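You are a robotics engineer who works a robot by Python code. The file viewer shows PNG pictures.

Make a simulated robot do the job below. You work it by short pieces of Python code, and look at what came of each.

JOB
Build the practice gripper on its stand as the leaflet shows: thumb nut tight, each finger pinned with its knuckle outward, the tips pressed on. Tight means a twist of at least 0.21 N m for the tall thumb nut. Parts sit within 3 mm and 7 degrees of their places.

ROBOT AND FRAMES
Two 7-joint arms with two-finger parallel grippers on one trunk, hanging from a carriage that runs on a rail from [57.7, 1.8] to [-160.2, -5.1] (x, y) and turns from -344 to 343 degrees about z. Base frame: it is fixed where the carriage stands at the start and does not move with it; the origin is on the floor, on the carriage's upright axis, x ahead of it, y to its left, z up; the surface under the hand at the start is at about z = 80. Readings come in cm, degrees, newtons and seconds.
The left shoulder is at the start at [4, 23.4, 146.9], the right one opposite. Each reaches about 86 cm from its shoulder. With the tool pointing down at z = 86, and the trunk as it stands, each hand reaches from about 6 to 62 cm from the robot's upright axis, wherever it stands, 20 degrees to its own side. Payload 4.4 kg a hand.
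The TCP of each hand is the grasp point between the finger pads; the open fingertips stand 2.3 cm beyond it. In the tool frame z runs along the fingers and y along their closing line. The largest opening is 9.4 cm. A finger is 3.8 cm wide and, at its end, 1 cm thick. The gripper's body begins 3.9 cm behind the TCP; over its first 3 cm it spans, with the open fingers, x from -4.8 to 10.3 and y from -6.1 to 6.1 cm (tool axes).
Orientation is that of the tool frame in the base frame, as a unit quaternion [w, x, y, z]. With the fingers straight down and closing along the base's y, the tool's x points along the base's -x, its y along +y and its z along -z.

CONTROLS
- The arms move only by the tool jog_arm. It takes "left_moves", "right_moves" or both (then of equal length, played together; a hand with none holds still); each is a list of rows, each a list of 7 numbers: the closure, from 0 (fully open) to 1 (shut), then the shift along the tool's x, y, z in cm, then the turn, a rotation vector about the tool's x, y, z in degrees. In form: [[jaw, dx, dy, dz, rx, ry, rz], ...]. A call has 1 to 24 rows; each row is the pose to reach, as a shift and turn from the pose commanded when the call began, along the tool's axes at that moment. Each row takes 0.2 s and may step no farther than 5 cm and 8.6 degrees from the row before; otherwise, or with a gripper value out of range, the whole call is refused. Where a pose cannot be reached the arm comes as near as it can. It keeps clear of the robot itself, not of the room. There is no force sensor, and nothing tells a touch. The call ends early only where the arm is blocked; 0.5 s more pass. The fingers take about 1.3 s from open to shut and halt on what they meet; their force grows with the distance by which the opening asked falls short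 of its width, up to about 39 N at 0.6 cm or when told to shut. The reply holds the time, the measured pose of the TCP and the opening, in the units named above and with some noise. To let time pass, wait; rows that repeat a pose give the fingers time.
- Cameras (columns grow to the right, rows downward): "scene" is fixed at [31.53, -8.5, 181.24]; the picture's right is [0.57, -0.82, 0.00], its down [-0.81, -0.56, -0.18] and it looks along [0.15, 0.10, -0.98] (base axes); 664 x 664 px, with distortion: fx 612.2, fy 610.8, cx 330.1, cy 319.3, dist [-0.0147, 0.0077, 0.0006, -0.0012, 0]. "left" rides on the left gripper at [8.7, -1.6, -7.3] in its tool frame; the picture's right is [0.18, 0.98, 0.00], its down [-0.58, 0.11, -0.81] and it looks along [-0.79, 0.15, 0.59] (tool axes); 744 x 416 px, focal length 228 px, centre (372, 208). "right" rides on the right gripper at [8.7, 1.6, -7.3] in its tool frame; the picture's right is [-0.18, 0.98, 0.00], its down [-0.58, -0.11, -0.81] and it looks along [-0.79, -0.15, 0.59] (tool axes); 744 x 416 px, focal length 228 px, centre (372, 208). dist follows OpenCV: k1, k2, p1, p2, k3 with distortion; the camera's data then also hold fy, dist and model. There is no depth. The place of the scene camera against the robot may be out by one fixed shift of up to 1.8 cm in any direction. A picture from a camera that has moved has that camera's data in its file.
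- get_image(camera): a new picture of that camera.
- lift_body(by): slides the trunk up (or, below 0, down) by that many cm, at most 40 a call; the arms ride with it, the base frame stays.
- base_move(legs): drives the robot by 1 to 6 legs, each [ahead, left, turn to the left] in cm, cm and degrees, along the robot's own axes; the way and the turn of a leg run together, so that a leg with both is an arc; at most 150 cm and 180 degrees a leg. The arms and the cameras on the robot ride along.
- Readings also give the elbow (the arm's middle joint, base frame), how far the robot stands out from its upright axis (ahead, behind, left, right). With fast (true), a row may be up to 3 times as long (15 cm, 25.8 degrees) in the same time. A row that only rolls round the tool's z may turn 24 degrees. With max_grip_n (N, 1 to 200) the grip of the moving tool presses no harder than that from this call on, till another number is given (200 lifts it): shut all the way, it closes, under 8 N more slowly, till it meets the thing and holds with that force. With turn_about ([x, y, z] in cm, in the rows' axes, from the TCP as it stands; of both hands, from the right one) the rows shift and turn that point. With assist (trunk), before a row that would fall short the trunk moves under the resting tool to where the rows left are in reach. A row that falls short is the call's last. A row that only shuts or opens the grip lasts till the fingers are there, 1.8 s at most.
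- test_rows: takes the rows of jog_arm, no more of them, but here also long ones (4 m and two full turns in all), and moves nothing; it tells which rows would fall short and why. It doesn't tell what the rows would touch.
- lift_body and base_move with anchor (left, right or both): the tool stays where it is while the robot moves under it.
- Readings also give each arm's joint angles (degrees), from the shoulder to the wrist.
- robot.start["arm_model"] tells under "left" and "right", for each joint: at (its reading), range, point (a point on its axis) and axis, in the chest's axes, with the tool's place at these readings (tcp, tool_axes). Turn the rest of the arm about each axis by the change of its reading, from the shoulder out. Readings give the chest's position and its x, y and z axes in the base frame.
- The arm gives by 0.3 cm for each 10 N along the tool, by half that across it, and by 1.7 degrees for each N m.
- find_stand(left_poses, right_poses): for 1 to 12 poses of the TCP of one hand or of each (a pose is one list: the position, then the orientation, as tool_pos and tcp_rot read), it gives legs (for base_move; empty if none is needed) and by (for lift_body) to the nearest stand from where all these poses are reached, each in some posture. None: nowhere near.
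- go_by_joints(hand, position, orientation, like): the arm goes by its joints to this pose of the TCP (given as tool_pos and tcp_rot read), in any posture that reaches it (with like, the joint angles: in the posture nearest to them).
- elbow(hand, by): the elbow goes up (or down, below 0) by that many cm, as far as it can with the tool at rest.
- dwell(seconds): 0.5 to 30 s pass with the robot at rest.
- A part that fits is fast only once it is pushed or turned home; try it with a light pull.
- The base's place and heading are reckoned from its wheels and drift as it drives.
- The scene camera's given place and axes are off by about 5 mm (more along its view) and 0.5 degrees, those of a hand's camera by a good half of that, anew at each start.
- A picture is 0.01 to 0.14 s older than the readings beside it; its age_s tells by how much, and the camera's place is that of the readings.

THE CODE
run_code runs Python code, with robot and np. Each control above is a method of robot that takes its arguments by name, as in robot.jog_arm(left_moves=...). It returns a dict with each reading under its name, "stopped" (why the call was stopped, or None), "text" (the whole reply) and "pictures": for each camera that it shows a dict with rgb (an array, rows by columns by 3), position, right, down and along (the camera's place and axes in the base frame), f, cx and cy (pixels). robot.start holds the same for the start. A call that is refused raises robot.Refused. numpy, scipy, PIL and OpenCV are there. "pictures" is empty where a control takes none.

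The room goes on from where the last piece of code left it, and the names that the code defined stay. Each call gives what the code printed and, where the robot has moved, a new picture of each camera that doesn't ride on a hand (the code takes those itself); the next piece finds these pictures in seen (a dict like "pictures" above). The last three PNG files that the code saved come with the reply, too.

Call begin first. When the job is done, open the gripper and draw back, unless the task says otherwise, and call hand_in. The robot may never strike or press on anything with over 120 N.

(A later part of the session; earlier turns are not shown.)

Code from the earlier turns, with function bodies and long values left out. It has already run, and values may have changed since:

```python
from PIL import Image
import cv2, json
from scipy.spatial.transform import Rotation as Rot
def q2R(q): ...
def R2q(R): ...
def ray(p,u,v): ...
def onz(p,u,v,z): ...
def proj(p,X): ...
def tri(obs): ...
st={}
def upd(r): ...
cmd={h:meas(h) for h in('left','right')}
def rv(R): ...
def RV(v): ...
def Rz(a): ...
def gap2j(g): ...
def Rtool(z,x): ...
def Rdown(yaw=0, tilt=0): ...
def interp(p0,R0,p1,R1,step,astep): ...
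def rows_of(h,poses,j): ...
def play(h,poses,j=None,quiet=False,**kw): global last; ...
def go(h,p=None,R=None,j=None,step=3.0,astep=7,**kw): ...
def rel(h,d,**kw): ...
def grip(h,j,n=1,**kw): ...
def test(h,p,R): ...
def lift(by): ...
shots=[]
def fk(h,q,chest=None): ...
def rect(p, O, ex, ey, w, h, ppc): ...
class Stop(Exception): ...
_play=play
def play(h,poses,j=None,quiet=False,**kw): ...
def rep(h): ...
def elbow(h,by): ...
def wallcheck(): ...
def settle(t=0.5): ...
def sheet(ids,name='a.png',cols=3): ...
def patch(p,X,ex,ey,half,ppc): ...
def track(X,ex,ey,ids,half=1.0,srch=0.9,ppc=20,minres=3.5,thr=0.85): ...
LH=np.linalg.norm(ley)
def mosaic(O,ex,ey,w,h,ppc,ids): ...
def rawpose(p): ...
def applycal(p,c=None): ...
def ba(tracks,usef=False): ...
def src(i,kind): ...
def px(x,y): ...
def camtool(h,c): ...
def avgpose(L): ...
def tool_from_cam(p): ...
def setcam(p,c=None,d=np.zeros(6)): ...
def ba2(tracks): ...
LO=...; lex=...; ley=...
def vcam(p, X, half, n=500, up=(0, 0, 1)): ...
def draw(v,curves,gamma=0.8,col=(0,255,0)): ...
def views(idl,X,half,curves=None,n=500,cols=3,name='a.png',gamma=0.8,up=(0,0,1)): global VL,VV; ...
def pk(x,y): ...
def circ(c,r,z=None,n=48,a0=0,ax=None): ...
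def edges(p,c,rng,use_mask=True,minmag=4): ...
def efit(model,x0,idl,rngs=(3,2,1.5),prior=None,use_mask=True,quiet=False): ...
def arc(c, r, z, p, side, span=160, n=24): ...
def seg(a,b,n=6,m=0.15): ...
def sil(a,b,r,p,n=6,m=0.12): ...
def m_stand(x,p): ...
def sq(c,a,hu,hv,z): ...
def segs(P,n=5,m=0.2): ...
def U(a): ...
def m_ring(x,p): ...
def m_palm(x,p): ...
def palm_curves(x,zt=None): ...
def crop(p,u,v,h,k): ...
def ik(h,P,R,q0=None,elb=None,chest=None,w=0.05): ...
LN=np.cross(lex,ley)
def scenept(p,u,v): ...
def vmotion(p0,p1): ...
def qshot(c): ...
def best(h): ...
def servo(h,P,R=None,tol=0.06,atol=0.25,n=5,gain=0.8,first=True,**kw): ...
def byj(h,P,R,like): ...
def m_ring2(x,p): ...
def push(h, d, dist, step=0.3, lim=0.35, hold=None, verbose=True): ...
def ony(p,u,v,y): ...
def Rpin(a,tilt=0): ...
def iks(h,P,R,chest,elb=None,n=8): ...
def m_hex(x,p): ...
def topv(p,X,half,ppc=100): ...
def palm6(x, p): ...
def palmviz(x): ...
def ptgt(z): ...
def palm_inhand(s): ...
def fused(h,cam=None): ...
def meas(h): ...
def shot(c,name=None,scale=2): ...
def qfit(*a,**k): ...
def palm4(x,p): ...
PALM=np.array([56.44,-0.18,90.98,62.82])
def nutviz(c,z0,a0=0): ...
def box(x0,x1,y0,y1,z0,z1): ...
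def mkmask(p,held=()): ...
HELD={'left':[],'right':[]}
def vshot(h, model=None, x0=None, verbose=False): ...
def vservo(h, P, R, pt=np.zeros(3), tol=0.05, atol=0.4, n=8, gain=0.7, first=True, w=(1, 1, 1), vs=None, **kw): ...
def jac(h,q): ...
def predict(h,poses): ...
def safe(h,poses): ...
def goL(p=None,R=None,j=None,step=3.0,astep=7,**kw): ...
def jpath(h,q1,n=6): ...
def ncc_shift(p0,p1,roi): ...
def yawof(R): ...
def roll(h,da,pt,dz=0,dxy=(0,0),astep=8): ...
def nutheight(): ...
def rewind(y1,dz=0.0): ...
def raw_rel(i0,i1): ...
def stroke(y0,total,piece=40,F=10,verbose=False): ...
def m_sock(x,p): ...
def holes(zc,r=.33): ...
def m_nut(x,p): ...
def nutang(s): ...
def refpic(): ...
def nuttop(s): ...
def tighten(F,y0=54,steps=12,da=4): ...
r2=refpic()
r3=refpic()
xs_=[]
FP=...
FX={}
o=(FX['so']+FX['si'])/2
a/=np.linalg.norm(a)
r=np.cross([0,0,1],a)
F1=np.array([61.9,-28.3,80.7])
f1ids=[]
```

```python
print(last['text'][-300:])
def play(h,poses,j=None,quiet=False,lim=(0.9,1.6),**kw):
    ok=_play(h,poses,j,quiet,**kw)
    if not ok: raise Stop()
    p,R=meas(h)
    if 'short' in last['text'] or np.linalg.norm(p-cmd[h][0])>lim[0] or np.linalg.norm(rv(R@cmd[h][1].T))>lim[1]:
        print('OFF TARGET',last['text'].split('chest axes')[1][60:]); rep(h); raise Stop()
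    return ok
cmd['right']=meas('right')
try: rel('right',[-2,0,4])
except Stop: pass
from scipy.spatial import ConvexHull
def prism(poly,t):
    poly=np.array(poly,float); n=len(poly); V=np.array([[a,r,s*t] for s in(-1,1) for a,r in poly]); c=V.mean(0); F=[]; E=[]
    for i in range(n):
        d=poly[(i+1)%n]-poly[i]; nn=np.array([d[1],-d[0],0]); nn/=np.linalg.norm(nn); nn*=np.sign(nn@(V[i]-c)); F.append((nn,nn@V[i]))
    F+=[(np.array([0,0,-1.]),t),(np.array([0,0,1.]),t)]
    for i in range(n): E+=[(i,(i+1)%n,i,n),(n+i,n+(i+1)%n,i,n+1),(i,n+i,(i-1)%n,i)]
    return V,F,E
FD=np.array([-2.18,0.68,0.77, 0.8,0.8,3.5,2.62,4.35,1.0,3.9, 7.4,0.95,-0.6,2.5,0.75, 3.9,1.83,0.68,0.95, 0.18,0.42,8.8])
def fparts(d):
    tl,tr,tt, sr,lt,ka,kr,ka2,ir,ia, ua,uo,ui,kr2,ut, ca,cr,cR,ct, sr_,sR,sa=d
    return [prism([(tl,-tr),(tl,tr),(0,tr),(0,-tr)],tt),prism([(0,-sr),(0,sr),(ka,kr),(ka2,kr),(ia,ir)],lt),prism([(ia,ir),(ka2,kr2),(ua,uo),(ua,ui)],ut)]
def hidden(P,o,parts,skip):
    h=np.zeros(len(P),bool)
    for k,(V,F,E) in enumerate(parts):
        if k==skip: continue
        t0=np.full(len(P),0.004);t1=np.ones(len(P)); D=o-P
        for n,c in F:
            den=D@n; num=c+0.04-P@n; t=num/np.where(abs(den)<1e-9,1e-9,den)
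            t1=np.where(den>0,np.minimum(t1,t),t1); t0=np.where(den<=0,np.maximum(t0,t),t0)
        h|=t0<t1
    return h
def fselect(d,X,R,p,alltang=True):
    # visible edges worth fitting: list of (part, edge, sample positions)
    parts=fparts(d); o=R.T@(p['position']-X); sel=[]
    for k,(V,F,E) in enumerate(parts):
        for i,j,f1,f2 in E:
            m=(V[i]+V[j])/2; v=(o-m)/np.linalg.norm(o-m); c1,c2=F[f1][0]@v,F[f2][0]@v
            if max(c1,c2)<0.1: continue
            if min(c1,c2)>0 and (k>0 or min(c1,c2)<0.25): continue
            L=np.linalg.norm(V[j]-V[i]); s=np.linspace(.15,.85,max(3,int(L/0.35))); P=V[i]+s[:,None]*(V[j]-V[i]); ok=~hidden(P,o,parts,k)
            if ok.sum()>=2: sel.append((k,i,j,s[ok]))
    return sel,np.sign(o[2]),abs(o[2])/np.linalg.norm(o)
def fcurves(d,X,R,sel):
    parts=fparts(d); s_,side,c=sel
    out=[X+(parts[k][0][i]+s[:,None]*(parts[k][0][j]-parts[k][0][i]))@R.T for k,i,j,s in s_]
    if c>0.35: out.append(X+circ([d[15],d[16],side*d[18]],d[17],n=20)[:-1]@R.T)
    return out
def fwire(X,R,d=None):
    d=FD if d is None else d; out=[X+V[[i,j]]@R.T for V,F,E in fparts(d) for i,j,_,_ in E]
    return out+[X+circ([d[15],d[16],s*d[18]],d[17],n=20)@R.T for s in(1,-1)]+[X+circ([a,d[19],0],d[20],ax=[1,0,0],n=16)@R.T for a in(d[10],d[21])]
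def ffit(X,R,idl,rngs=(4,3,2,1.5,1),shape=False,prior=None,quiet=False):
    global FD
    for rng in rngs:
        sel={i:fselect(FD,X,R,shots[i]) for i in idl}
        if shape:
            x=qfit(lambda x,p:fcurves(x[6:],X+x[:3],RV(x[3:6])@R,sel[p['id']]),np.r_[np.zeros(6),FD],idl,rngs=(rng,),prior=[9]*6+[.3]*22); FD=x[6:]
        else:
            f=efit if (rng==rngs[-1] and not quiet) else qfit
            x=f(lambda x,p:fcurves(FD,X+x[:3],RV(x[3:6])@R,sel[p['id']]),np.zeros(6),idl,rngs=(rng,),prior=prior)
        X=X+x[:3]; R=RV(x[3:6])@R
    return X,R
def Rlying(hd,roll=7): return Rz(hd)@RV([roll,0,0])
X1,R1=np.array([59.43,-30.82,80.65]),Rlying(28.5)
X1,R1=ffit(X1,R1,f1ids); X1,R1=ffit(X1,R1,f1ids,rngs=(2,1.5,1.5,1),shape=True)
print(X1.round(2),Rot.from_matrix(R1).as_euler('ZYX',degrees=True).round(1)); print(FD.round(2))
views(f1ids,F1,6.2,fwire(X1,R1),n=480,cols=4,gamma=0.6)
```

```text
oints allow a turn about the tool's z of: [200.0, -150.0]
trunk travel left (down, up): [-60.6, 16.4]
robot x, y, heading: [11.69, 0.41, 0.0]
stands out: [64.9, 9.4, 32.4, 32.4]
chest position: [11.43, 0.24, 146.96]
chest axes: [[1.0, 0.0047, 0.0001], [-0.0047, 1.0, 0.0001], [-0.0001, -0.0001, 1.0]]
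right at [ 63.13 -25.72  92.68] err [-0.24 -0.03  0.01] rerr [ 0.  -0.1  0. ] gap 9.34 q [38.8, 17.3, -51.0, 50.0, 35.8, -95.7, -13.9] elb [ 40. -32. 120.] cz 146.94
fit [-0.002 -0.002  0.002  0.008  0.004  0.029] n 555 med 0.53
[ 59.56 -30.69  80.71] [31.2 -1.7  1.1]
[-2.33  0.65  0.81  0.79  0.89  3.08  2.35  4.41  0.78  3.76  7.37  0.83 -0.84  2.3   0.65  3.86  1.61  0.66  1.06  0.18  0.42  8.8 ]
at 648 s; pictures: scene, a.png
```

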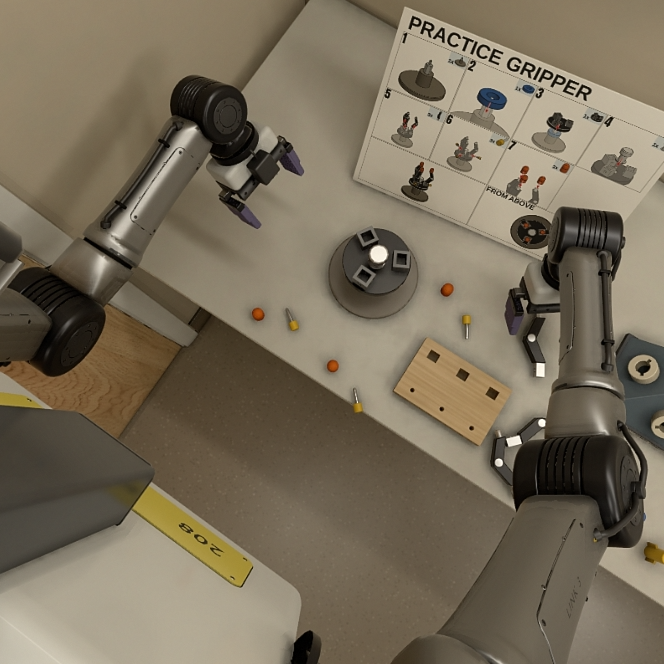

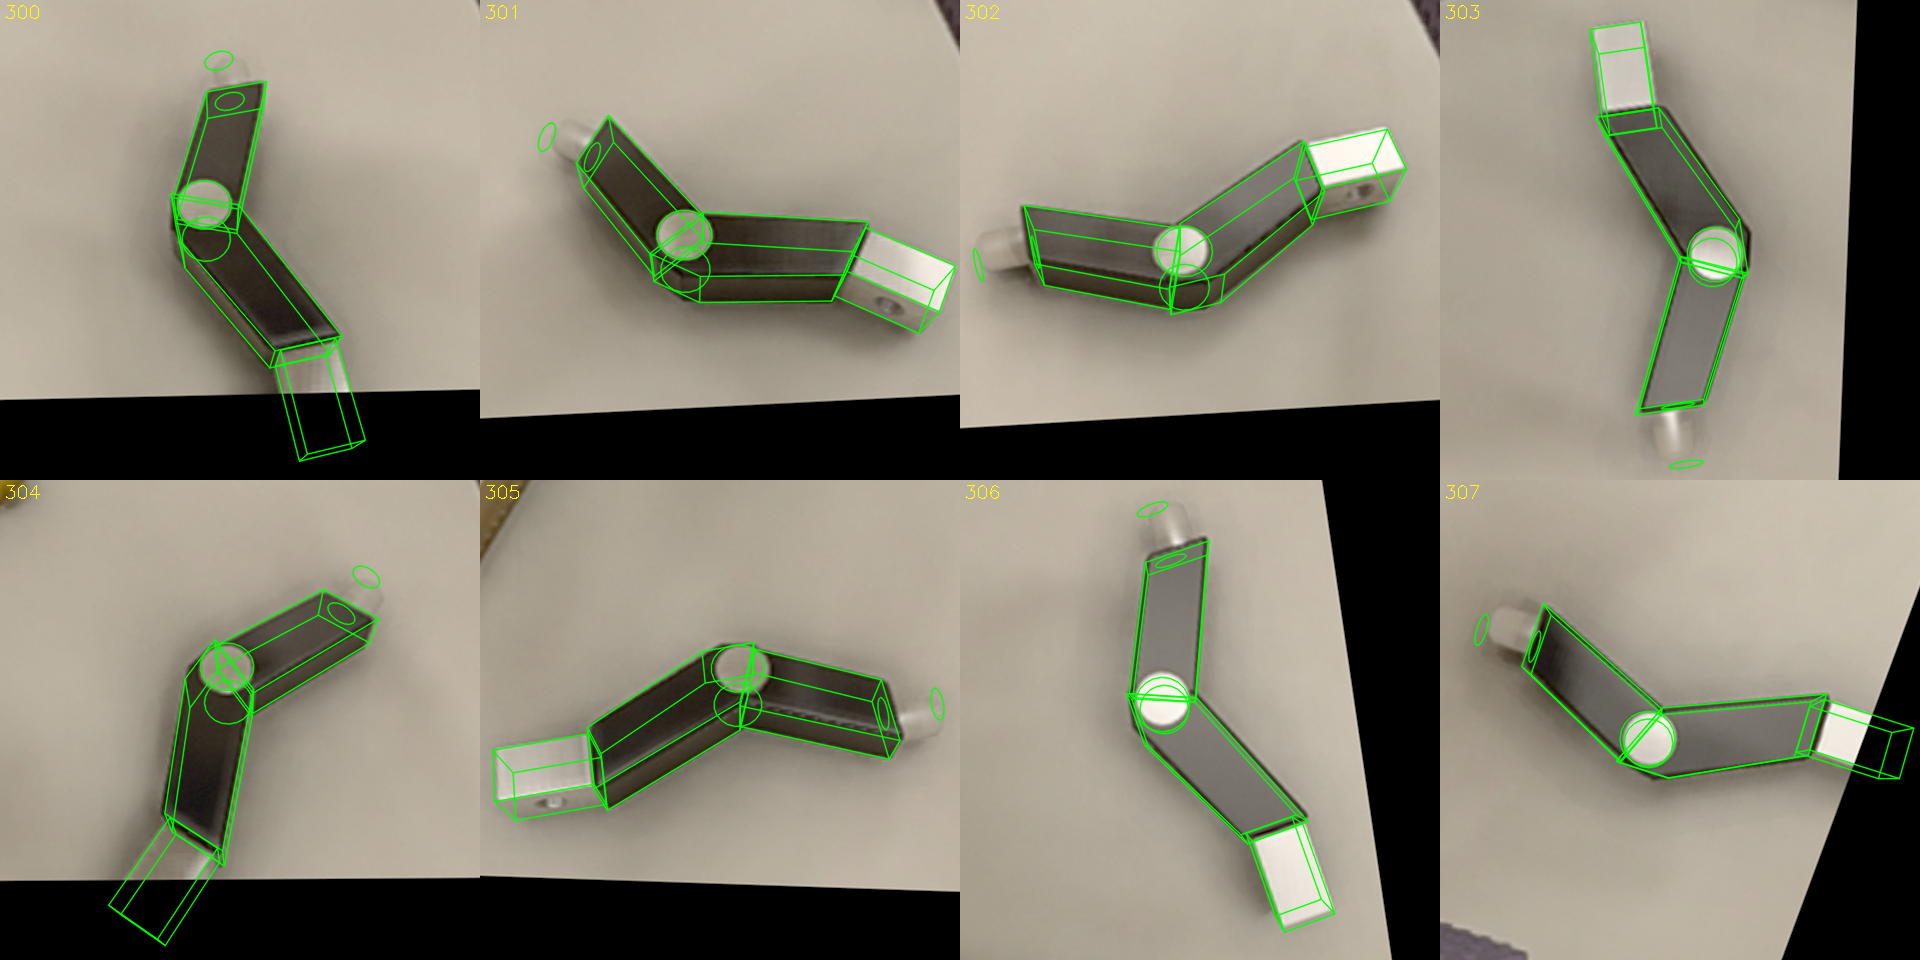

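```python
FP=dict(uo=[(208,91),(582,160),(1031,259),(1705,402),(324,594),(886,680),(1149,556),(1529,660)],
ui=[(263,83),(608,119),(1022,207),(1642,410),(372,620),(902,734),(1207,538),(1547,609)],
si=[(339,334),(867,223),(1304,141),(1602,116),(220,850),(599,784),(1306,818),(1829,696)],
so=[(275,348),(848,273),(1321,187),(1662,106),(163,813),(592,724),(1246,838),(1810,756)],
kn=[(204,203),(685,234),(1180,249),(1716,252),(226,669),(743,669),(1162,698),(1649,738)],
oc=[(173,228),(683,275),(1203,281),(1750,232),(190,664),(721,646),(1133,724),(1655,778)],
ei=[(954,266),(1386,128),(1595,28),(498,798),(1333,908)],eo=[(935,310),(1403,166),(1645,22),(498,749),(1284,924)],
tip=[(556,134),(978,252),(1676,455),(381,591),(942,714),(1166,503),(1490,620)],hole=[(888,305),(1359,190)],hole2=[(552,801)])
FX={}
for k,v in FP.items():
    if len(v)>1: FX[k],e=tri([pk(*a) for a in v]); print(k,FX[k].round(2),np.max(e))
Pl=np.array([FX[k] for k in('si','so','oc')]); n=np.cross(Pl[2]-Pl[0],Pl[1]-Pl[0]); n/=np.linalg.norm(n)*np.sign(n[2]); print(n.round(3))
o=(FX['so']+FX['si'])/2; a=(FX['uo']+FX['ui'])/2-(FX['eo']+FX['ei'])/2; a[2]=0; a/=np.linalg.norm(a); r=np.cross([0,0,1],a); print('heading',np.degrees(np.arctan2(a[1],a[0])))
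for k in FX: print(k,np.round([(FX[k]-o)@a,(FX[k]-o)@r,FX[k][2]],2))
```

```text
uo [ 65.45 -26.28  81.62] 0.155
ui [ 66.21 -27.55  81.56] 0.128
si [ 59.94 -31.33  81.63] 0.119
so [ 59.16 -30.03  81.73] 0.108
kn [ 62.05 -27.36  81.88] 0.113
oc [ 61.27 -26.8   81.7 ] 0.137
ei [ 57.93 -32.39  81.54] 0.104
eo [ 57.32 -31.29  81.56] 0.127
tip [ 67.13 -26.31  80.84] 0.214
hole [ 58.16 -30.87  80.65] 0.059
[ 0.066 -0.035  0.997]
heading 31.00305235828474
uo [ 7.32  0.73 81.62]
ui [ 7.32 -0.74 81.56]
si [-0.   -0.76 81.63]
so [ 0.    0.76 81.73]
kn [ 3.85  1.56 81.88]
oc [ 3.48  2.44 81.7 ]
ei [-2.27 -0.63 81.54]
eo [-2.23  0.62 81.56]
tip [ 8.74 -0.16 80.84]
hole [-1.29  0.55 80.65]
at 648 s; pictures: none, as the robot has not moved
```

```python
FD=np.array([-2.25,0.65,0.77, 0.79,0.9,3.48,2.44,4.3,0.78,3.78, 7.35,0.78,-0.78,2.25,0.8, 3.85,1.56,0.68,1.1, 0.0,0.48,8.72])
def fparts(d):
    tl,tr,tt, sr,lt,ka,kr,ka2,ir,ia, ua,uo,ui,kr2,ut, ca,cr,cR,ct, sr_,sR,sa=d
    return [prism([(tl,-tr),(tl,tr),(0,tr),(0,-tr)],tt),prism([(0,-sr),(0,sr),(ka,kr),(ka2,kr2+.05),(ia,ir)],lt),prism([(ia,ir),(ka2,kr2),(ua,uo),(ua,ui)],ut)]
go('right',[57,-20,100],Rdown(0,0))
go('right',[50,-10,99],Rdown(0,0),j=gap2j(3))
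goL([52,19,97],Rdown(-95,62),step=2); settle()
g1=shot('left')
go('right',[50,-10,99],Rdown(90,0)); settle(); g2=shot('left')
def side(p,h,ax):
    P,R=p['both'][h]; ex=R[:,ax]; I=rect(p,P-ex*13-R[:,2]*24,ex,R[:,2],26,28,28).copy()
    for k in range(-12,13,2): cv2.line(I,(int((k+13)*28),0),(int((k+13)*28),784),(0,255,0) if k==0 else (90,140,90),1); cv2.putText(I,str(k),(int((k+13)*28)+2,778),0,.45,(255,255,0))
    for k in range(-22,4,2): cv2.line(I,(0,int((k+24)*28)),(728,int((k+24)*28)),(0,255,0) if k==0 else (90,140,90),1); cv2.putText(I,str(k),(2,int((k+24)*28)-2),0,.45,(255,255,0))
    return (255*(I/255)**.7).astype(np.uint8)
Image.fromarray(np.hstack([side(g1,'right',0),side(g2,'right',1)])).save('a.png')
```

```text
right at [ 57.01 -19.95  99.99] err [ 0.01  0.05 -0.01] rerr [-0.5  0.  -0.2] gap 9.34 q [19.1, 25.1, -35.7, 95.9, 30.9, -97.2, 35.4] elb [ 29. -37. 115.] cz 146.83
right at [50.08 -9.67 98.65] err [ 0.08  0.33 -0.35] rerr [-0.3  0.1  0.1] gap 3.04 q [13.8, 17.1, -43.1, 102.0, 22.0, -100.3, 45.4] elb [ 27. -32. 112.] cz 146.83
left at [52.08 19.06 96.99] err [ 0.08  0.06 -0.01] rerr [ 0.1 -0.2 -0.1] gap 9.37 q [4.9, 4.7, 9.2, 80.5, 64.1, -101.4, -101.0] elb [ 21.  28. 110.] cz 146.87
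shot 308 left
right at [49.95 -9.86 98.86] err [-0.05  0.14 -0.14] rerr [-0.2  0.2  0.2] gap 3.04 q [29.4, 27.9, -66.1, 102.6, 37.7, -90.2, -26.9] elb [ 34. -38. 117.] cz 146.87
shot 309 left
at 659 s; pictures: scene, a.png
```

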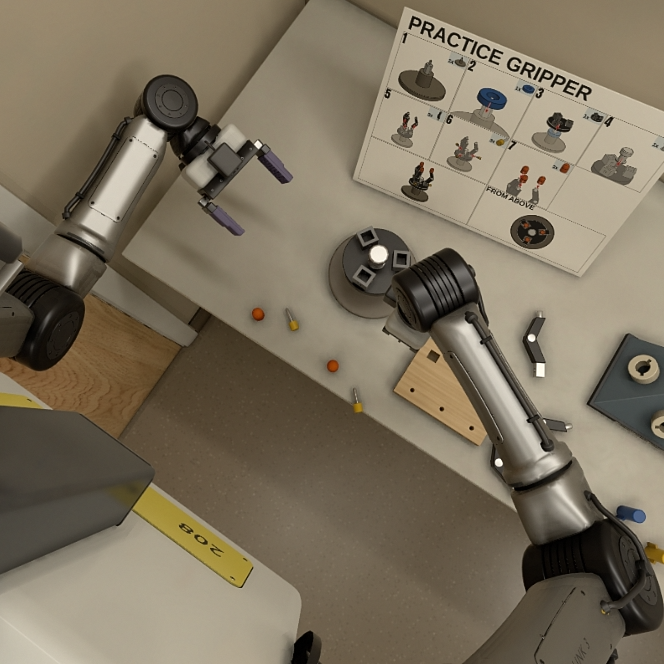

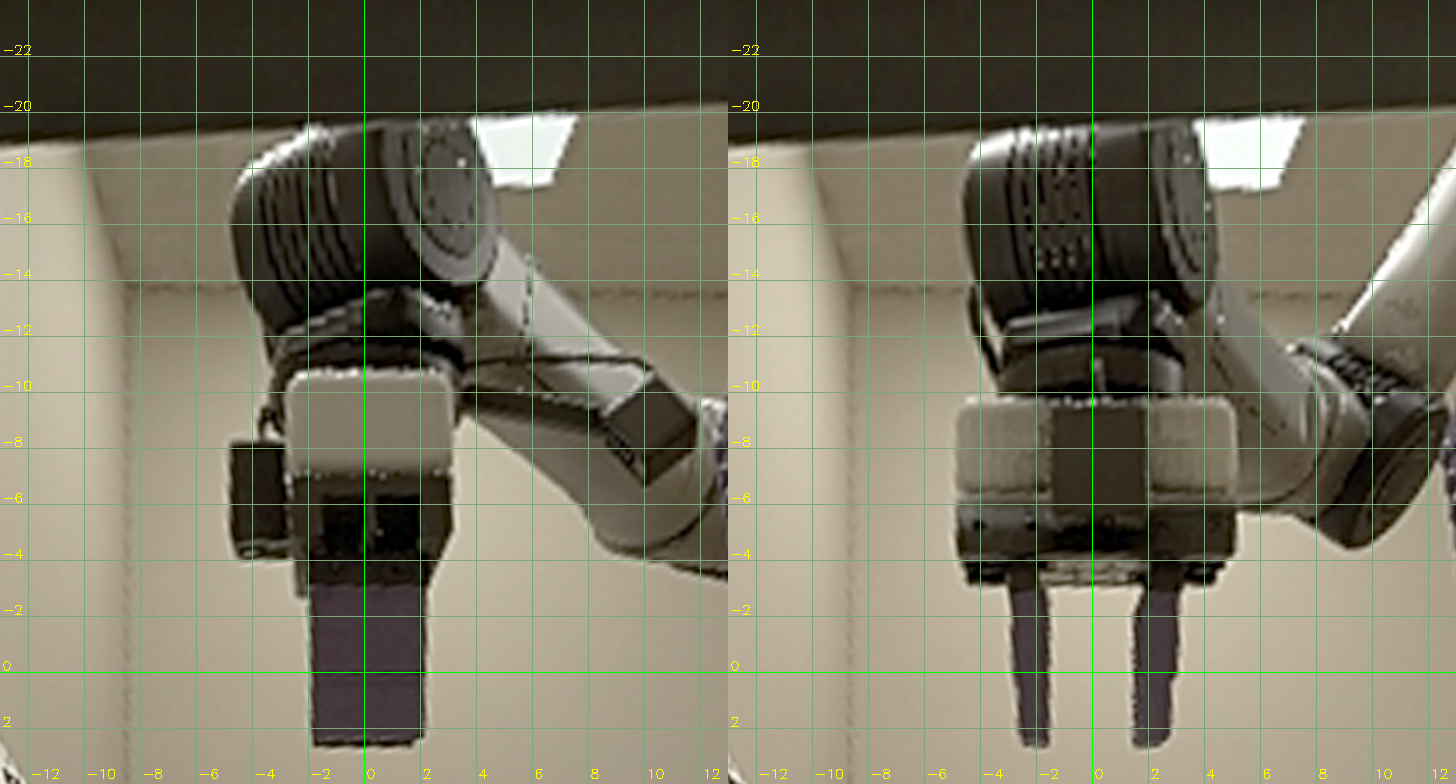

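```python
def bpts(x0,x1,y0,y1,z0,z1,s=1.0):
    g=[np.linspace(a,b,max(2,int(abs(b-a)/s)+1)) for a,b in((x0,x1),(y0,y1),(z0,z1))]; P=np.stack(np.meshgrid(*g),-1).reshape(-1,3)
    on=np.any([(P[:,k]==g[k][0])|(P[:,k]==g[k][-1]) for k in range(3)],0); return P[on]
_sph=np.array([[np.cos(a)*np.cos(b),np.sin(a)*np.cos(b),np.sin(b)] for a in np.radians(range(0,360,30)) for b in np.radians(range(-75,90,30))])
def gpts(h,gap):
    cy=1.6 if h=='right' else -1.6; g=gap/2
    return dict(fing=np.vstack([bpts(-1.8,2.0,s*g,s*(g+1.05),0.6,2.35,.45) for s in(1,-1)]+[bpts(-1.8,2.0,s*g,s*(g+1.55),-3.3,0.6,.6) for s in(1,-1)]),
      body=np.vstack([bpts(-2.6,2.8,-4.9,4.9,-9.5,-3.3),bpts(-4.8,-2.6,-1.7,1.7,-8.2,-3.9)]),cam=np.vstack([bpts(8.2,11.8,cy-1.7,cy+1.7,-10.6,-6.4),bpts(3,9,cy*.6-1,cy*.6+1,-11,-9)]),wrist=_sph*5.6+[0,0,-16.2])
def dbox(P,c,R,hs):
    q=np.abs((P-c)@R)-hs; return np.linalg.norm(np.maximum(q,0),axis=1)+np.minimum(q.max(1),0)
def dcyl(P,c,r,z0,z1):
    a=np.linalg.norm(P[:,:2]-np.array(c[:2]),axis=1)-r; b=np.abs(P[:,2]-(z0+z1)/2)-(z1-z0)/2; return np.hypot(np.maximum(a,0),np.maximum(b,0))+np.minimum(np.maximum(a,b),0)
def dfinger(P,X,R):
    Q=(P-X)@R; d=np.min([np.max([Q@n-c for n,c in F],0) for V,F,E in fparts(FD)],0)
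    return np.minimum(d,dbox(Q,np.array([8,0,0]),np.eye(3),np.array([.75,.5,.5])))
OBS={'table':lambda P:dbox(P,np.array([66,-60,77.8]),Rz(1.8),np.array([29.3,100,2])),
 'rack':lambda P:dbox(P,np.array([47.0,-21.45,80.8]),Rz(2.4),np.array([5.35,8.05,1.0])),
 'stand':lambda P:np.min([dcyl(P,PALM,7.5,79.8,81.4),dcyl(P,PALM,2.8,81,87.3),dcyl(P,PALM,5.3,87.2,88.8),dcyl(P,PALM,1.5,88,92.7)]+[dbox(P,np.r_[PALM[:2],89.9]+U(PALM[3]+120*k)*3.59,Rz(PALM[3]+120*k),np.array([1.25,1.34,1.1])) for k in range(3)],0),
 'leaflet':lambda P:dbox(P,LO+lex*21.1+ley*LH/2,np.stack([lex,ley,LN],1),np.array([21.6,LH/2+.3,.3])),
 'wall':lambda P:39.3-P[:,1],
 'pyramid':lambda P:np.max([57.2-P[:,0],P[:,1]+37.8,(P[:,2]-82.3-0.9*np.minimum(P[:,0]-57.2,-37.8-P[:,1]).clip(0,8))*.74],0),
 'pegs':lambda P:np.min([dcyl(P,c,1.8,79.8,85) for c in((44.5,-40.8),(42.7,-47),(47.6,-54.5),(44.6,-61))],0)}
TIPS={1:[39.9,11.7],2:[39.6,-3.4],3:[61.1,-11.8]}
for k in TIPS: OBS['tip%d'%k]=lambda P,k=k:dcyl(P,TIPS[k],1.0,79.8,82.7)
def clear(h,poses,gap,skip=(),thr=2.0,extra=None):
    G=gpts(h,gap); out={}
    if extra is not None: G['held']=extra
    for P,R in poses:
        for gn,g in G.items():
            W=P+g@R.T
            for on,f in OBS.items():
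                if on in skip: continue
                d=float(f(W).min()); out[(gn,on)]=min(out.get((gn,on),99),d)
    return {k:round(v,2) for k,v in sorted(out.items(),key=lambda t:t[1]) if v<thr}
P=np.array([46,19,103.]);R=Rdown(-92,30); q,e,el=ik('left',P,R,elb=(1,24.5)); print(q,e,el); jpath('left',q,4)
```

```text
[  -5.9    0.7    4.8  115.    33.1 -109.8  -85.7] 0.0 [ 14.6  24.5 109.3]
   [52.1 19.1 97. ] z [-0.08 -0.88 -0.47] elb [ 22.  27. 110.] wrist [ 53.  33. 105.]
   [50.  18.6 98.4] z [-0.1  -0.77 -0.63] elb [ 19.  26. 110.] wrist [ 52.  31. 109.]
   [ 48.   18.6 100.4] z [-0.08 -0.64 -0.76] elb [ 17.  25. 109.] wrist [ 49.  29. 113.]
   [ 46.  19. 103.] z [-0.02 -0.5  -0.87] elb [ 15.  25. 109.] wrist [ 46.  27. 117.]
at 659 s; pictures: none, as the robot has not moved
```

```python
P=np.array([49,19,101.]);R=Rdown(-92,30); q,e,el=ik('left',P,R,elb=(1,24)); print(q,e,el)
byj('left',P,R,q); wallcheck()
go('right',[47,-24,105],Rdown(10,0),j=0)
print(st['stands out'])
r=upd(robot.base_move(legs=[[11,0,0]])); print(r['stopped'],st['robot x, y, heading'],st['chest position'],st['chest axes'],st['stands out'])
if r['stopped']: raise Stop()
r=upd(robot.lift_body(by=-7)); print(r['stopped'],st['chest position'])
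settle(1)
for h in cmd: cmd[h]=meas(h); rep(h)
a=vshot('left',verbose=True)
go('right',[56,-8,100],Rdown(70,0)); settle(); b=vshot('right',verbose=True)
```

```text
[  -1.9   -0.1    5.2  107.4   31.3 -107.1  -88.5] 0.0 [ 17.2  24.  109.3]
left at [ 48.98  18.97 101.05] err [-0.02 -0.03  0.05] rerr [0.  0.1 0.3] gap 9.37 q [-2.1, 2.3, 3.1, 107.4, 33.7, -105.6, -85.8] elb [ 17.  26. 109.] cz 146.82
right at [ 46.85 -23.95 104.76] err [-0.15  0.05 -0.24] rerr [-0.   0.1  0.2] gap 9.38 q [10.3, 41.7, -37.2, 119.9, 39.5, -98.4, 37.1] elb [ 23. -47. 119.] cz 146.82
[43.9, 9.4, 32.4, 55.1]
None [22.59, 0.71, -0.1] [22.3, 0.78, 146.86] [[1.0, 0.0026, -0.0002], [-0.0026, 1.0, 0.0], [0.0002, 0.0, 1.0]] [43.9, 9.4, 32.4, 55.1]
None [22.27, 0.83, 139.82]
left at [59.91 19.24 94.02] err [0. 0. 0.] rerr [0. 0. 0.] gap 9.37 q [-2.1, 2.3, 3.0, 107.4, 33.7, -105.6, -85.8] elb [ 28.  26. 102.] cz 139.82
right at [ 57.86 -23.57  97.77] err [0. 0. 0.] rerr [0. 0. 0.] gap 9.38 q [10.4, 41.7, -37.5, 120.0, 39.6, -98.5, 37.1] elb [ 34. -46. 112.] cz 139.82
vshot 310 corr [-0.09 -0.33  0.03  0.05]
right at [55.86 -8.1  99.98] err [-0.14 -0.1  -0.02] rerr [-0.1 -0.2 -0.1] gap 9.38 q [27.3, 27.9, -62.3, 120.4, 38.2, -105.4, 1.2] elb [ 43. -38. 110.] cz 139.82
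vshot 311 corr [-0.15 -0.03  0.07 -0.09]
at 670 s; pictures: scene
```

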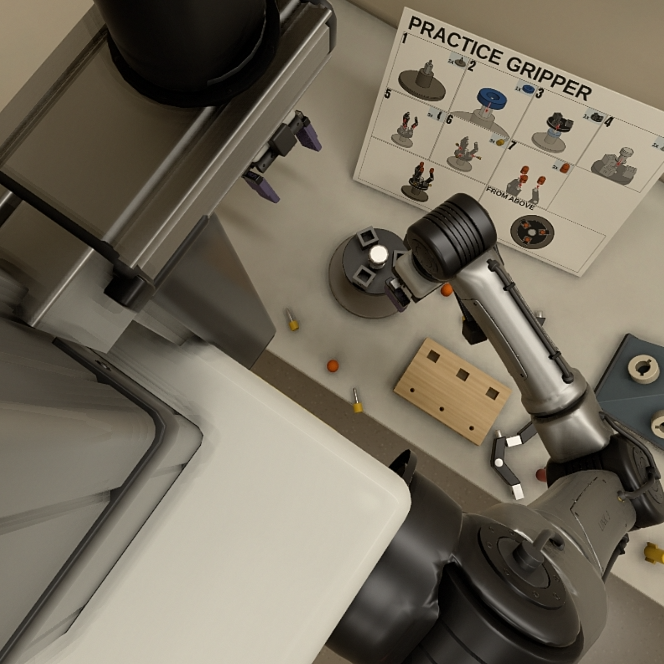

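```python
_fsel=fselect
def fselect(d,X,R,p):
    sel,side,c=_fsel(d,X,R,p); parts=fparts(d); out=[]
    for k,i,j,s in sel:
        W=X+(parts[k][0][i]+s[:,None]*(parts[k][0][j]-parts[k][0][i]))@R.T; ok=W[:,2]>ZMIN[0]
        if ok.sum()>=2: out.append((k,i,j,s[ok]))
    return out,side,c
ZMIN=[80.3]
X1,R1=ffit(np.array([59.55,-30.68,80.76]),Rlying(31,0),f1ids,rngs=(2,1.5,1))
print(X1.round(2),Rot.from_matrix(R1).as_euler('ZYX',degrees=True).round(1))
UA=-24.5
def grasp1(tilt=30,s0=-0.4,clr=0.17):
    R=Rdown(UA,-tilt); corner=np.array([7.35,0,0])+U(UA)*s0+[0,0,79.8+clr-80.76]
    return corner-R@[-1.8,0,2.35],R
def tpose(X,R,G): return X+R@G[0],R@G[1]
def Rup(ang): return np.stack([[0,0,1.],U(ang),U(ang+90)],1)
HOLES=np.array([[50.0,-15.89,81.77],[50.2,-21.33,81.77],[50.46,-26.87,81.77]]); RA=2.4
G1=grasp1(); Pg,Rg=tpose(X1,Rlying(31,0),G1); print('grasp',Pg.round(2),clear('right',[(Pg,Rg)],3.2),ik('right',Pg,Rg))
for hi in(0,1):
    Pi,Ri=tpose(HOLES[hi]+[0,0,.25],Rup(180+RA),G1); print('rack',Pi.round(2),Ri.round(2).T,clear('right',[(Pi,Ri)],3.2),ik('right',Pi,Ri))
views(f1ids[:4],F1,6.2,fwire(X1,R1),n=400,cols=4,gamma=0.6)
```

```text
fit [-0.001  0.004 -0.005  0.246  0.201  0.011] n 521 med 0.48
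[ 59.56 -30.69  80.76] [31.2 -0.7 -0.2]
grasp [ 65.08 -27.    82.9 ] {('fing', 'table'): 0.17} (array([ 28.6,  24.7, -46.7,  60.8,  48. , -99.2,  16.2]), 0.0, array([ 44.9, -36.1, 110.1]))
rack [ 49.77 -18.05  88.66] [[-0.34 -0.51 -0.79]
 [-0.91 -0.04  0.41]
 [-0.24  0.86 -0.45]] {('cam', 'rack'): 0.44} (array([ -9.8,  28.1, -16. ,  93.9,  88. , -83.4, -74. ]), 0.0, array([ 23.6, -39.5, 106.4]))
rack [ 49.97 -23.49  88.66] [[-0.34 -0.51 -0.79]
 [-0.91 -0.04  0.41]
 [-0.24  0.86 -0.45]] {('cam', 'pegs'): 0.74} (array([-10.7,  29.9,  -9.7,  90.5,  90. , -89.1, -78.6]), 0.0, array([ 23.3, -40.8, 107.1]))
at 670 s; pictures: a.png
```

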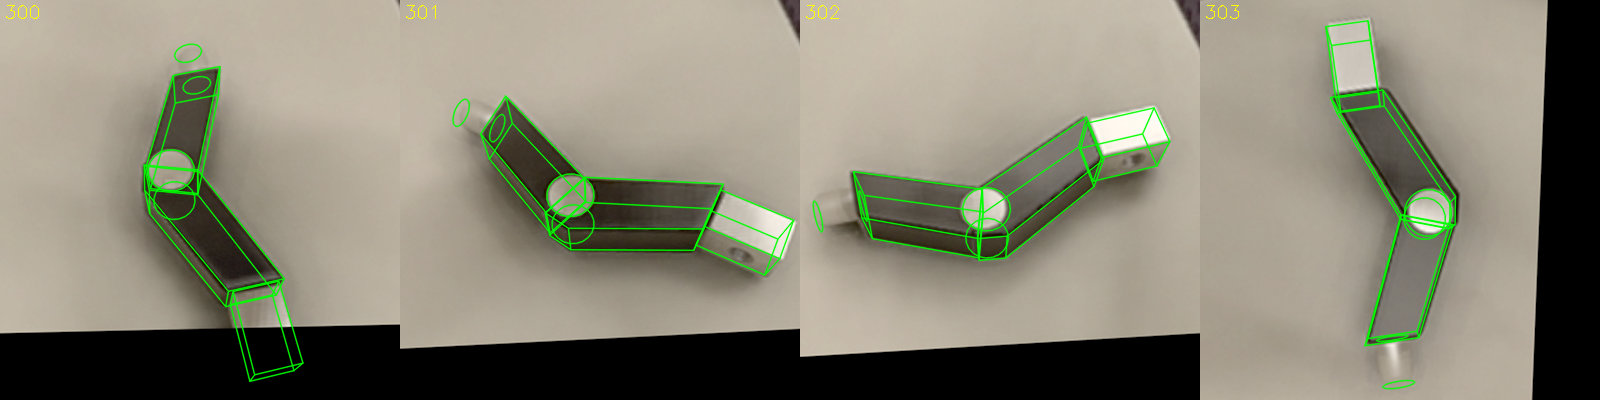

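```python
G1=grasp1(40,-0.75); R1=Rlying(31.2,0); Pg,Rg=tpose(X1,R1,G1); print('grasp',Pg.round(2),clear('right',[(Pg,Rg)],3.2),ik('right',Pg,Rg))
Pi,Ri=tpose(HOLES[0]+[0,0,.25],Rup(180+RA),G1); print('rack',Pi.round(2),clear('right',[(Pi,Ri)],3.2,thr=3),ik('right',Pi,Ri))
def path(h,P,R,step=3,astep=7): return interp(*cmd[h],np.array(P,float),R,step,astep)
def goC(h,P,R=None,skip=(),minc=1.0,extra=None,j=None,gap=None,**kw):
    R=cmd[h][1] if R is None else R; ps=path(h,P,R,1.5,5)
    g=gap or max(st[h+'_finger_gap'],0 if j is None else 9.4*(1-j))
    c=clear(h,ps,g,skip,extra=extra)
    if c: print('clearance',c)
    if c and min(c.values())<minc: raise Stop()
    if h=='left': goL(P,R,j=j,**kw)
    else: safe(h,ps); go(h,P,R,j=j,**kw)
goC('right',[60,-22,97],Rdown(20,-5),j=gap2j(3.4))
goC('right',Pg+[0,0,3.5],Rg); settle(); s=mkmask(shot('right','right'))
Xn,Rn=ffit(X1,R1,[s['id']],rngs=(3,2,1.5,1),prior=[9,9,.03,.3,.3,9]); print(Xn.round(2),Rot.from_matrix(Rn).as_euler('ZYX',degrees=True).round(1))
views([s],F1,6.2,fwire(Xn,Rn),n=700,gamma=0.6,up=(1,0,0))
```

```text
grasp [ 65.23 -26.96  82.93] {('fing', 'table'): 0.17, ('wrist', 'leaflet'): 1.45} (array([  33.2,   20.1,  -48.5,   48.4,   49.5, -104.9,   11.8]), 0.0, array([ 47.8, -33.2, 110.9]))
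rack [ 49.83 -18.07  88.81] {('cam', 'rack'): 2.75} (array([ -5.7,  34.4, -25.4,  97.8,  83.9, -79.1, -66.9]), 0.0, array([ 26. , -42.7, 108. ]))
right at [ 60.09 -22.06  96.98] err [ 0.09 -0.06 -0.02] rerr [ 0.2  0.  -0.1] gap 3.45 q [17.2, 38.2, -41.9, 113.2, 42.5, -102.0, 27.8] elb [ 38. -44. 111.] cz 139.82
UNSAFE predicted right [  25.   30.  -44.   81.   50. -109.   22.] [ 43. -39. 110.] 0.0
Traceback (most recent call last):
  File "code73", line 14, in <module>
    goC('right',Pg+[0,0,3.5],Rg); settle(); s=mkmask(shot('right','right'))
    ~~~^^^^^^^^^^^^^^^^^^^^^^^^^
  File "code73", line 12, in goC
    else: safe(h,ps); go(h,P,R,j=j,**kw)
          ~~~~^^^^^^
  File "code51", line 20, in safe
    if bad: print('UNSAFE predicted',h,q.round(0),el.round(0),round(e,2)); raise Stop()
                                                                           ^^^^^^^^^^^^
Stop
at 672 s; pictures: scene
```

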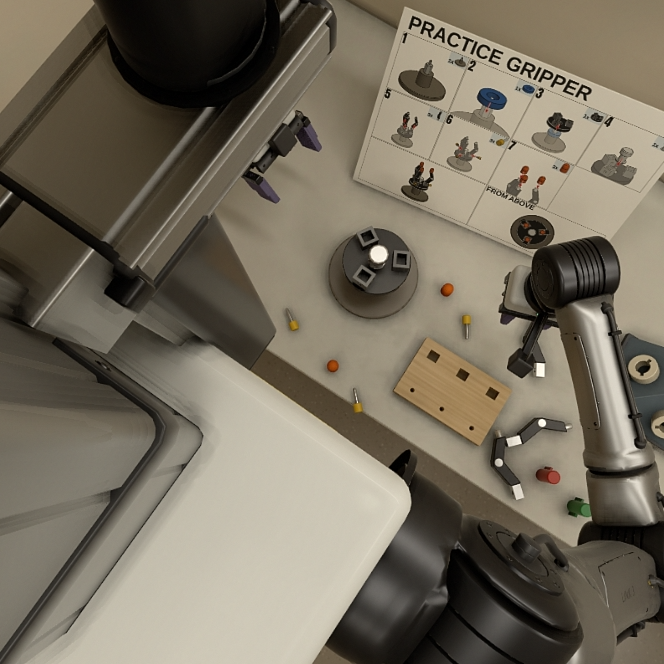

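```python
elbow('right',12)
G1=grasp1(37,-0.65); Pg,Rg=tpose(X1,R1,G1); print('grasp',Pg.round(2),clear('right',[(Pg,Rg)],3.2,thr=3))
Pi,Ri=tpose(HOLES[0]+[0,0,.25],Rup(180+RA),G1); print('rack',clear('right',[(Pi,Ri)],3.2,thr=3))
goC('right',Pg+[0,0,3.5],Rg); settle(); s=mkmask(shot('right','right'))
Xn,Rn=ffit(X1,R1,[s['id']],rngs=(3,2,1.5,1),prior=[9,9,.03,.3,.3,9]); print(Xn.round(2),Rot.from_matrix(Rn).as_euler('ZYX',degrees=True).round(1))
views([s],F1,6.2,fwire(Xn,Rn),n=700,gamma=0.6,up=(1,0,0))
```

```text
right at [ 59.91 -21.86  97.06] err [-0.09  0.14  0.06] rerr [ 0.1 -0.2  0.1] gap 3.45 q [49.9, 49.7, -86.6, 113.0, 58.5, -79.0, 46.3] elb [ 47. -49. 123.] cz 139.98
[44.3, 9.4, 32.4, 56.9]
grasp [ 65.18 -26.96  82.93] {('fing', 'table'): 0.17, ('wrist', 'leaflet'): 2.37}
rack {('cam', 'rack'): 2.05}
right at [ 65.1  -26.96  86.4 ] err [-0.08  0.   -0.03] rerr [ 0.3  0.  -0.1] gap 3.45 q [48.0, 31.7, -85.9, 62.1, 82.3, -90.9, 25.0] elb [ 51. -40. 118.] cz 139.99
shot 312 right
fit [-0.     0.001  0.002  0.076 -0.052  0.024] n 71 med 0.25
[ 59.51 -30.74  80.93] [31.5 -1.9 -0.9]
at 676 s; pictures: scene, right.png, a.png
```

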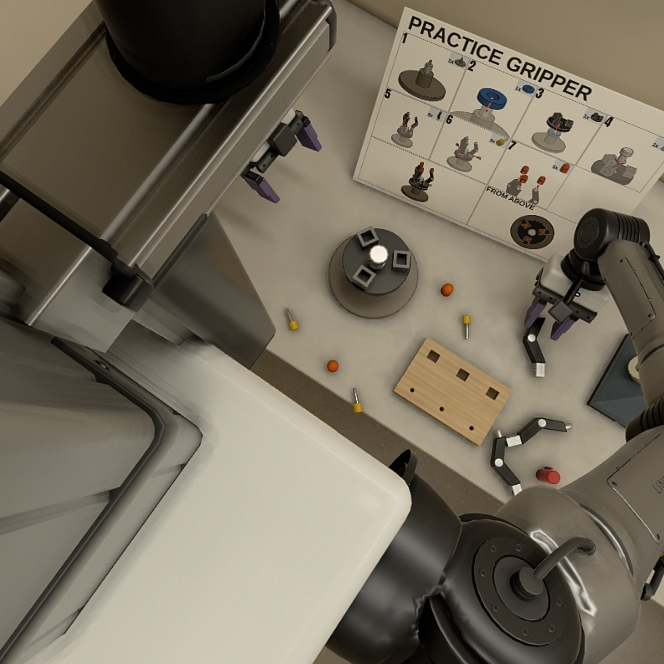

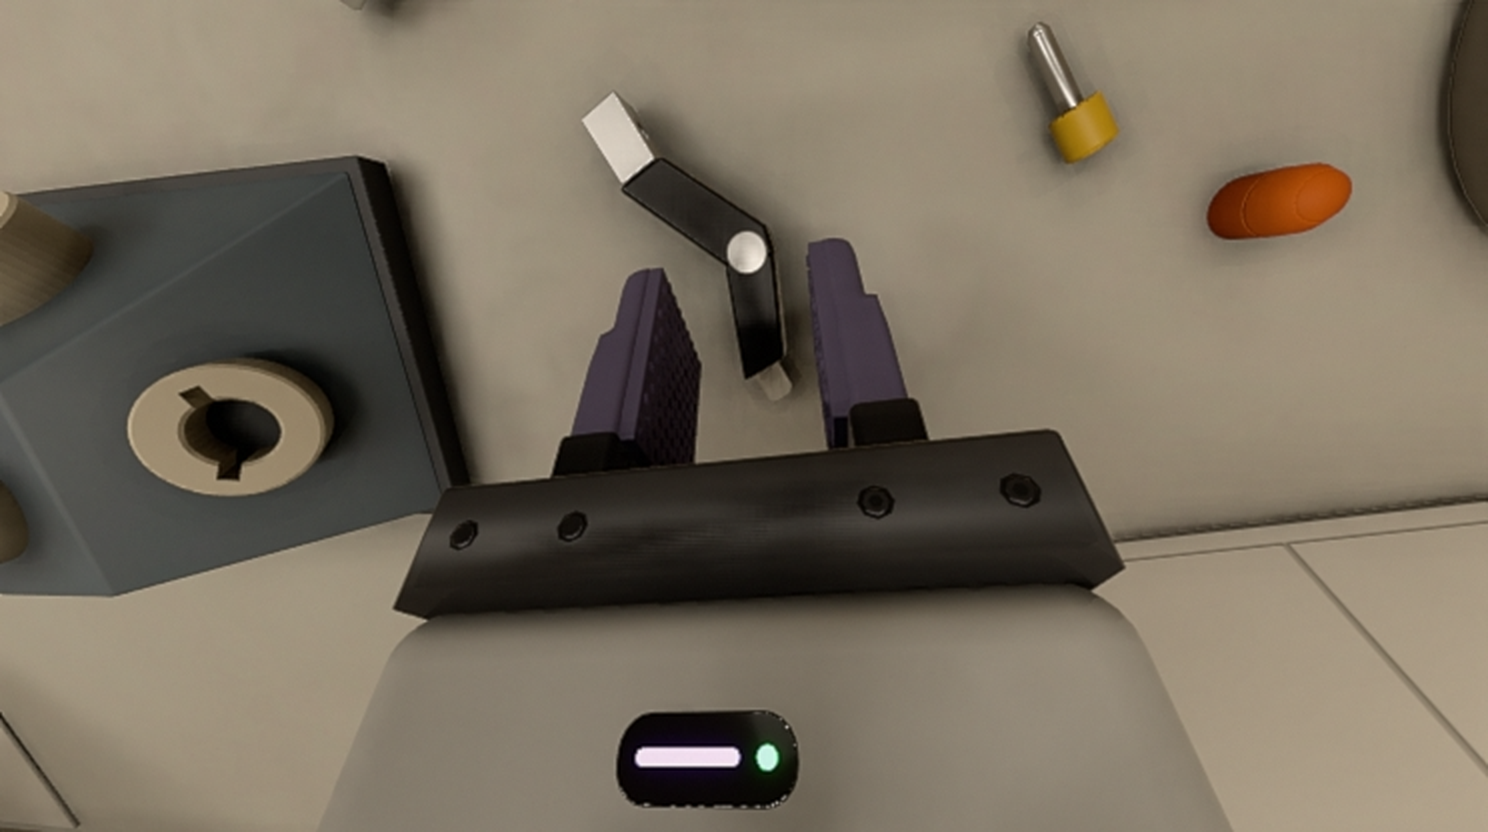

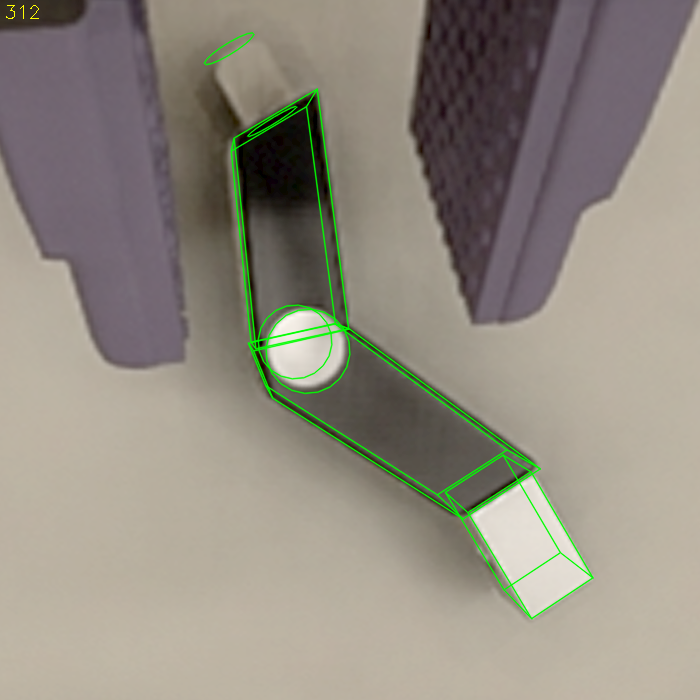

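```python
Pg,Rg=tpose(np.array([59.52,-30.72,80.76]),Rlying(31.4,0),G1)
servo('right',Pg+[0,0,0.6],Rg,tol=0.1,step=1.2,n=2)
go('right',cmd['right'][0]+[0,0,-0.55]); settle(); a=mkmask(shot('right'))
grip('right',1.0,max_grip_n=8); settle(); grip('right',1.0,n=3,max_grip_n=200); settle(); b=mkmask(shot('right'))
rel('right',[0,0,3],step=1); settle(); c=mkmask(shot('right','right'))
def inhand(s,Xt,Rt,prior=[.3,.1,.3,3,3,3],rngs=(3,2,1.5,1)):
    P,R=s['T']; X,Rf=ffit(P+R@Xt,R@Rt,[s['id']],rngs=rngs,prior=prior,quiet=True); return R.T@(X-P),R.T@Rf
Xt0,Rt0=-G1[1].T@G1[0],G1[1].T
for s in(a,b,c):
    Xt,Rt=inhand(s,Xt0,Rt0,prior=[.1,.1,.05,.5,.5,.5]); print((Xt-Xt0).round(2),rv(Rt@Rt0.T).round(1))
P,R=c['T']; views([c],P+R@(Xt+Rt@[3,0,0]),6.2,fwire(P+R@Xt,R@Rt),n=700,gamma=0.6,up=(1,0,0))
```

```text
right servo 2 at [ 65.07 -27.    83.48] res [0.06 0.03 0.05] [ 0.2 -0.1  0.2] gap 3.45 q [46.3, 28.0, -86.1, 54.2, 81.1, -88.9, 21.2] elb [ 51. -38. 116.]
right at [ 65.19 -26.9   83.01] err [0.04 0.02 0.05] rerr [-0.2 -0.  -0. ] gap 3.44 q [46.1, 27.0, -86.0, 52.3, 81.0, -88.6, 20.2] elb [ 52. -37. 116.] cz 140.0
shot 313 right
right at [ 65.08 -26.93  82.97] err [-0.07 -0.01  0.  ] rerr [-0.1 -0.3 -0.1] gap 1.58 q [45.9, 27.3, -85.9, 52.8, 80.9, -88.3, 20.4] elb [ 52. -37. 116.] cz 139.98
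right at [ 65.17 -26.97  83.01] err [ 0.02 -0.05  0.05] rerr [-0.2 -0.4 -0.3] gap 1.52 q [46.0, 27.3, -85.9, 52.7, 80.9, -88.3, 20.5] elb [ 52. -37. 116.] cz 139.98
shot 314 right
right at [ 65.06 -27.11  86.18] err [-0.09 -0.19  0.22] rerr [-0.1 -0.5 -0.1] gap 1.51 q [48.3, 31.7, -87.0, 61.8, 82.7, -90.1, 24.9] elb [ 51. -40. 118.] cz 139.93
shot 315 right
[ 0.08 -0.01  0.01] [-2.   0.3 -1.3]
[ 0.07 -0.06  0.02] [1.4 0.6 0.4]
[ 0.16 -0.02 -0.05] [-0.2  2.7 -0.4]
at 685 s; pictures: scene, right.png, a.png
```

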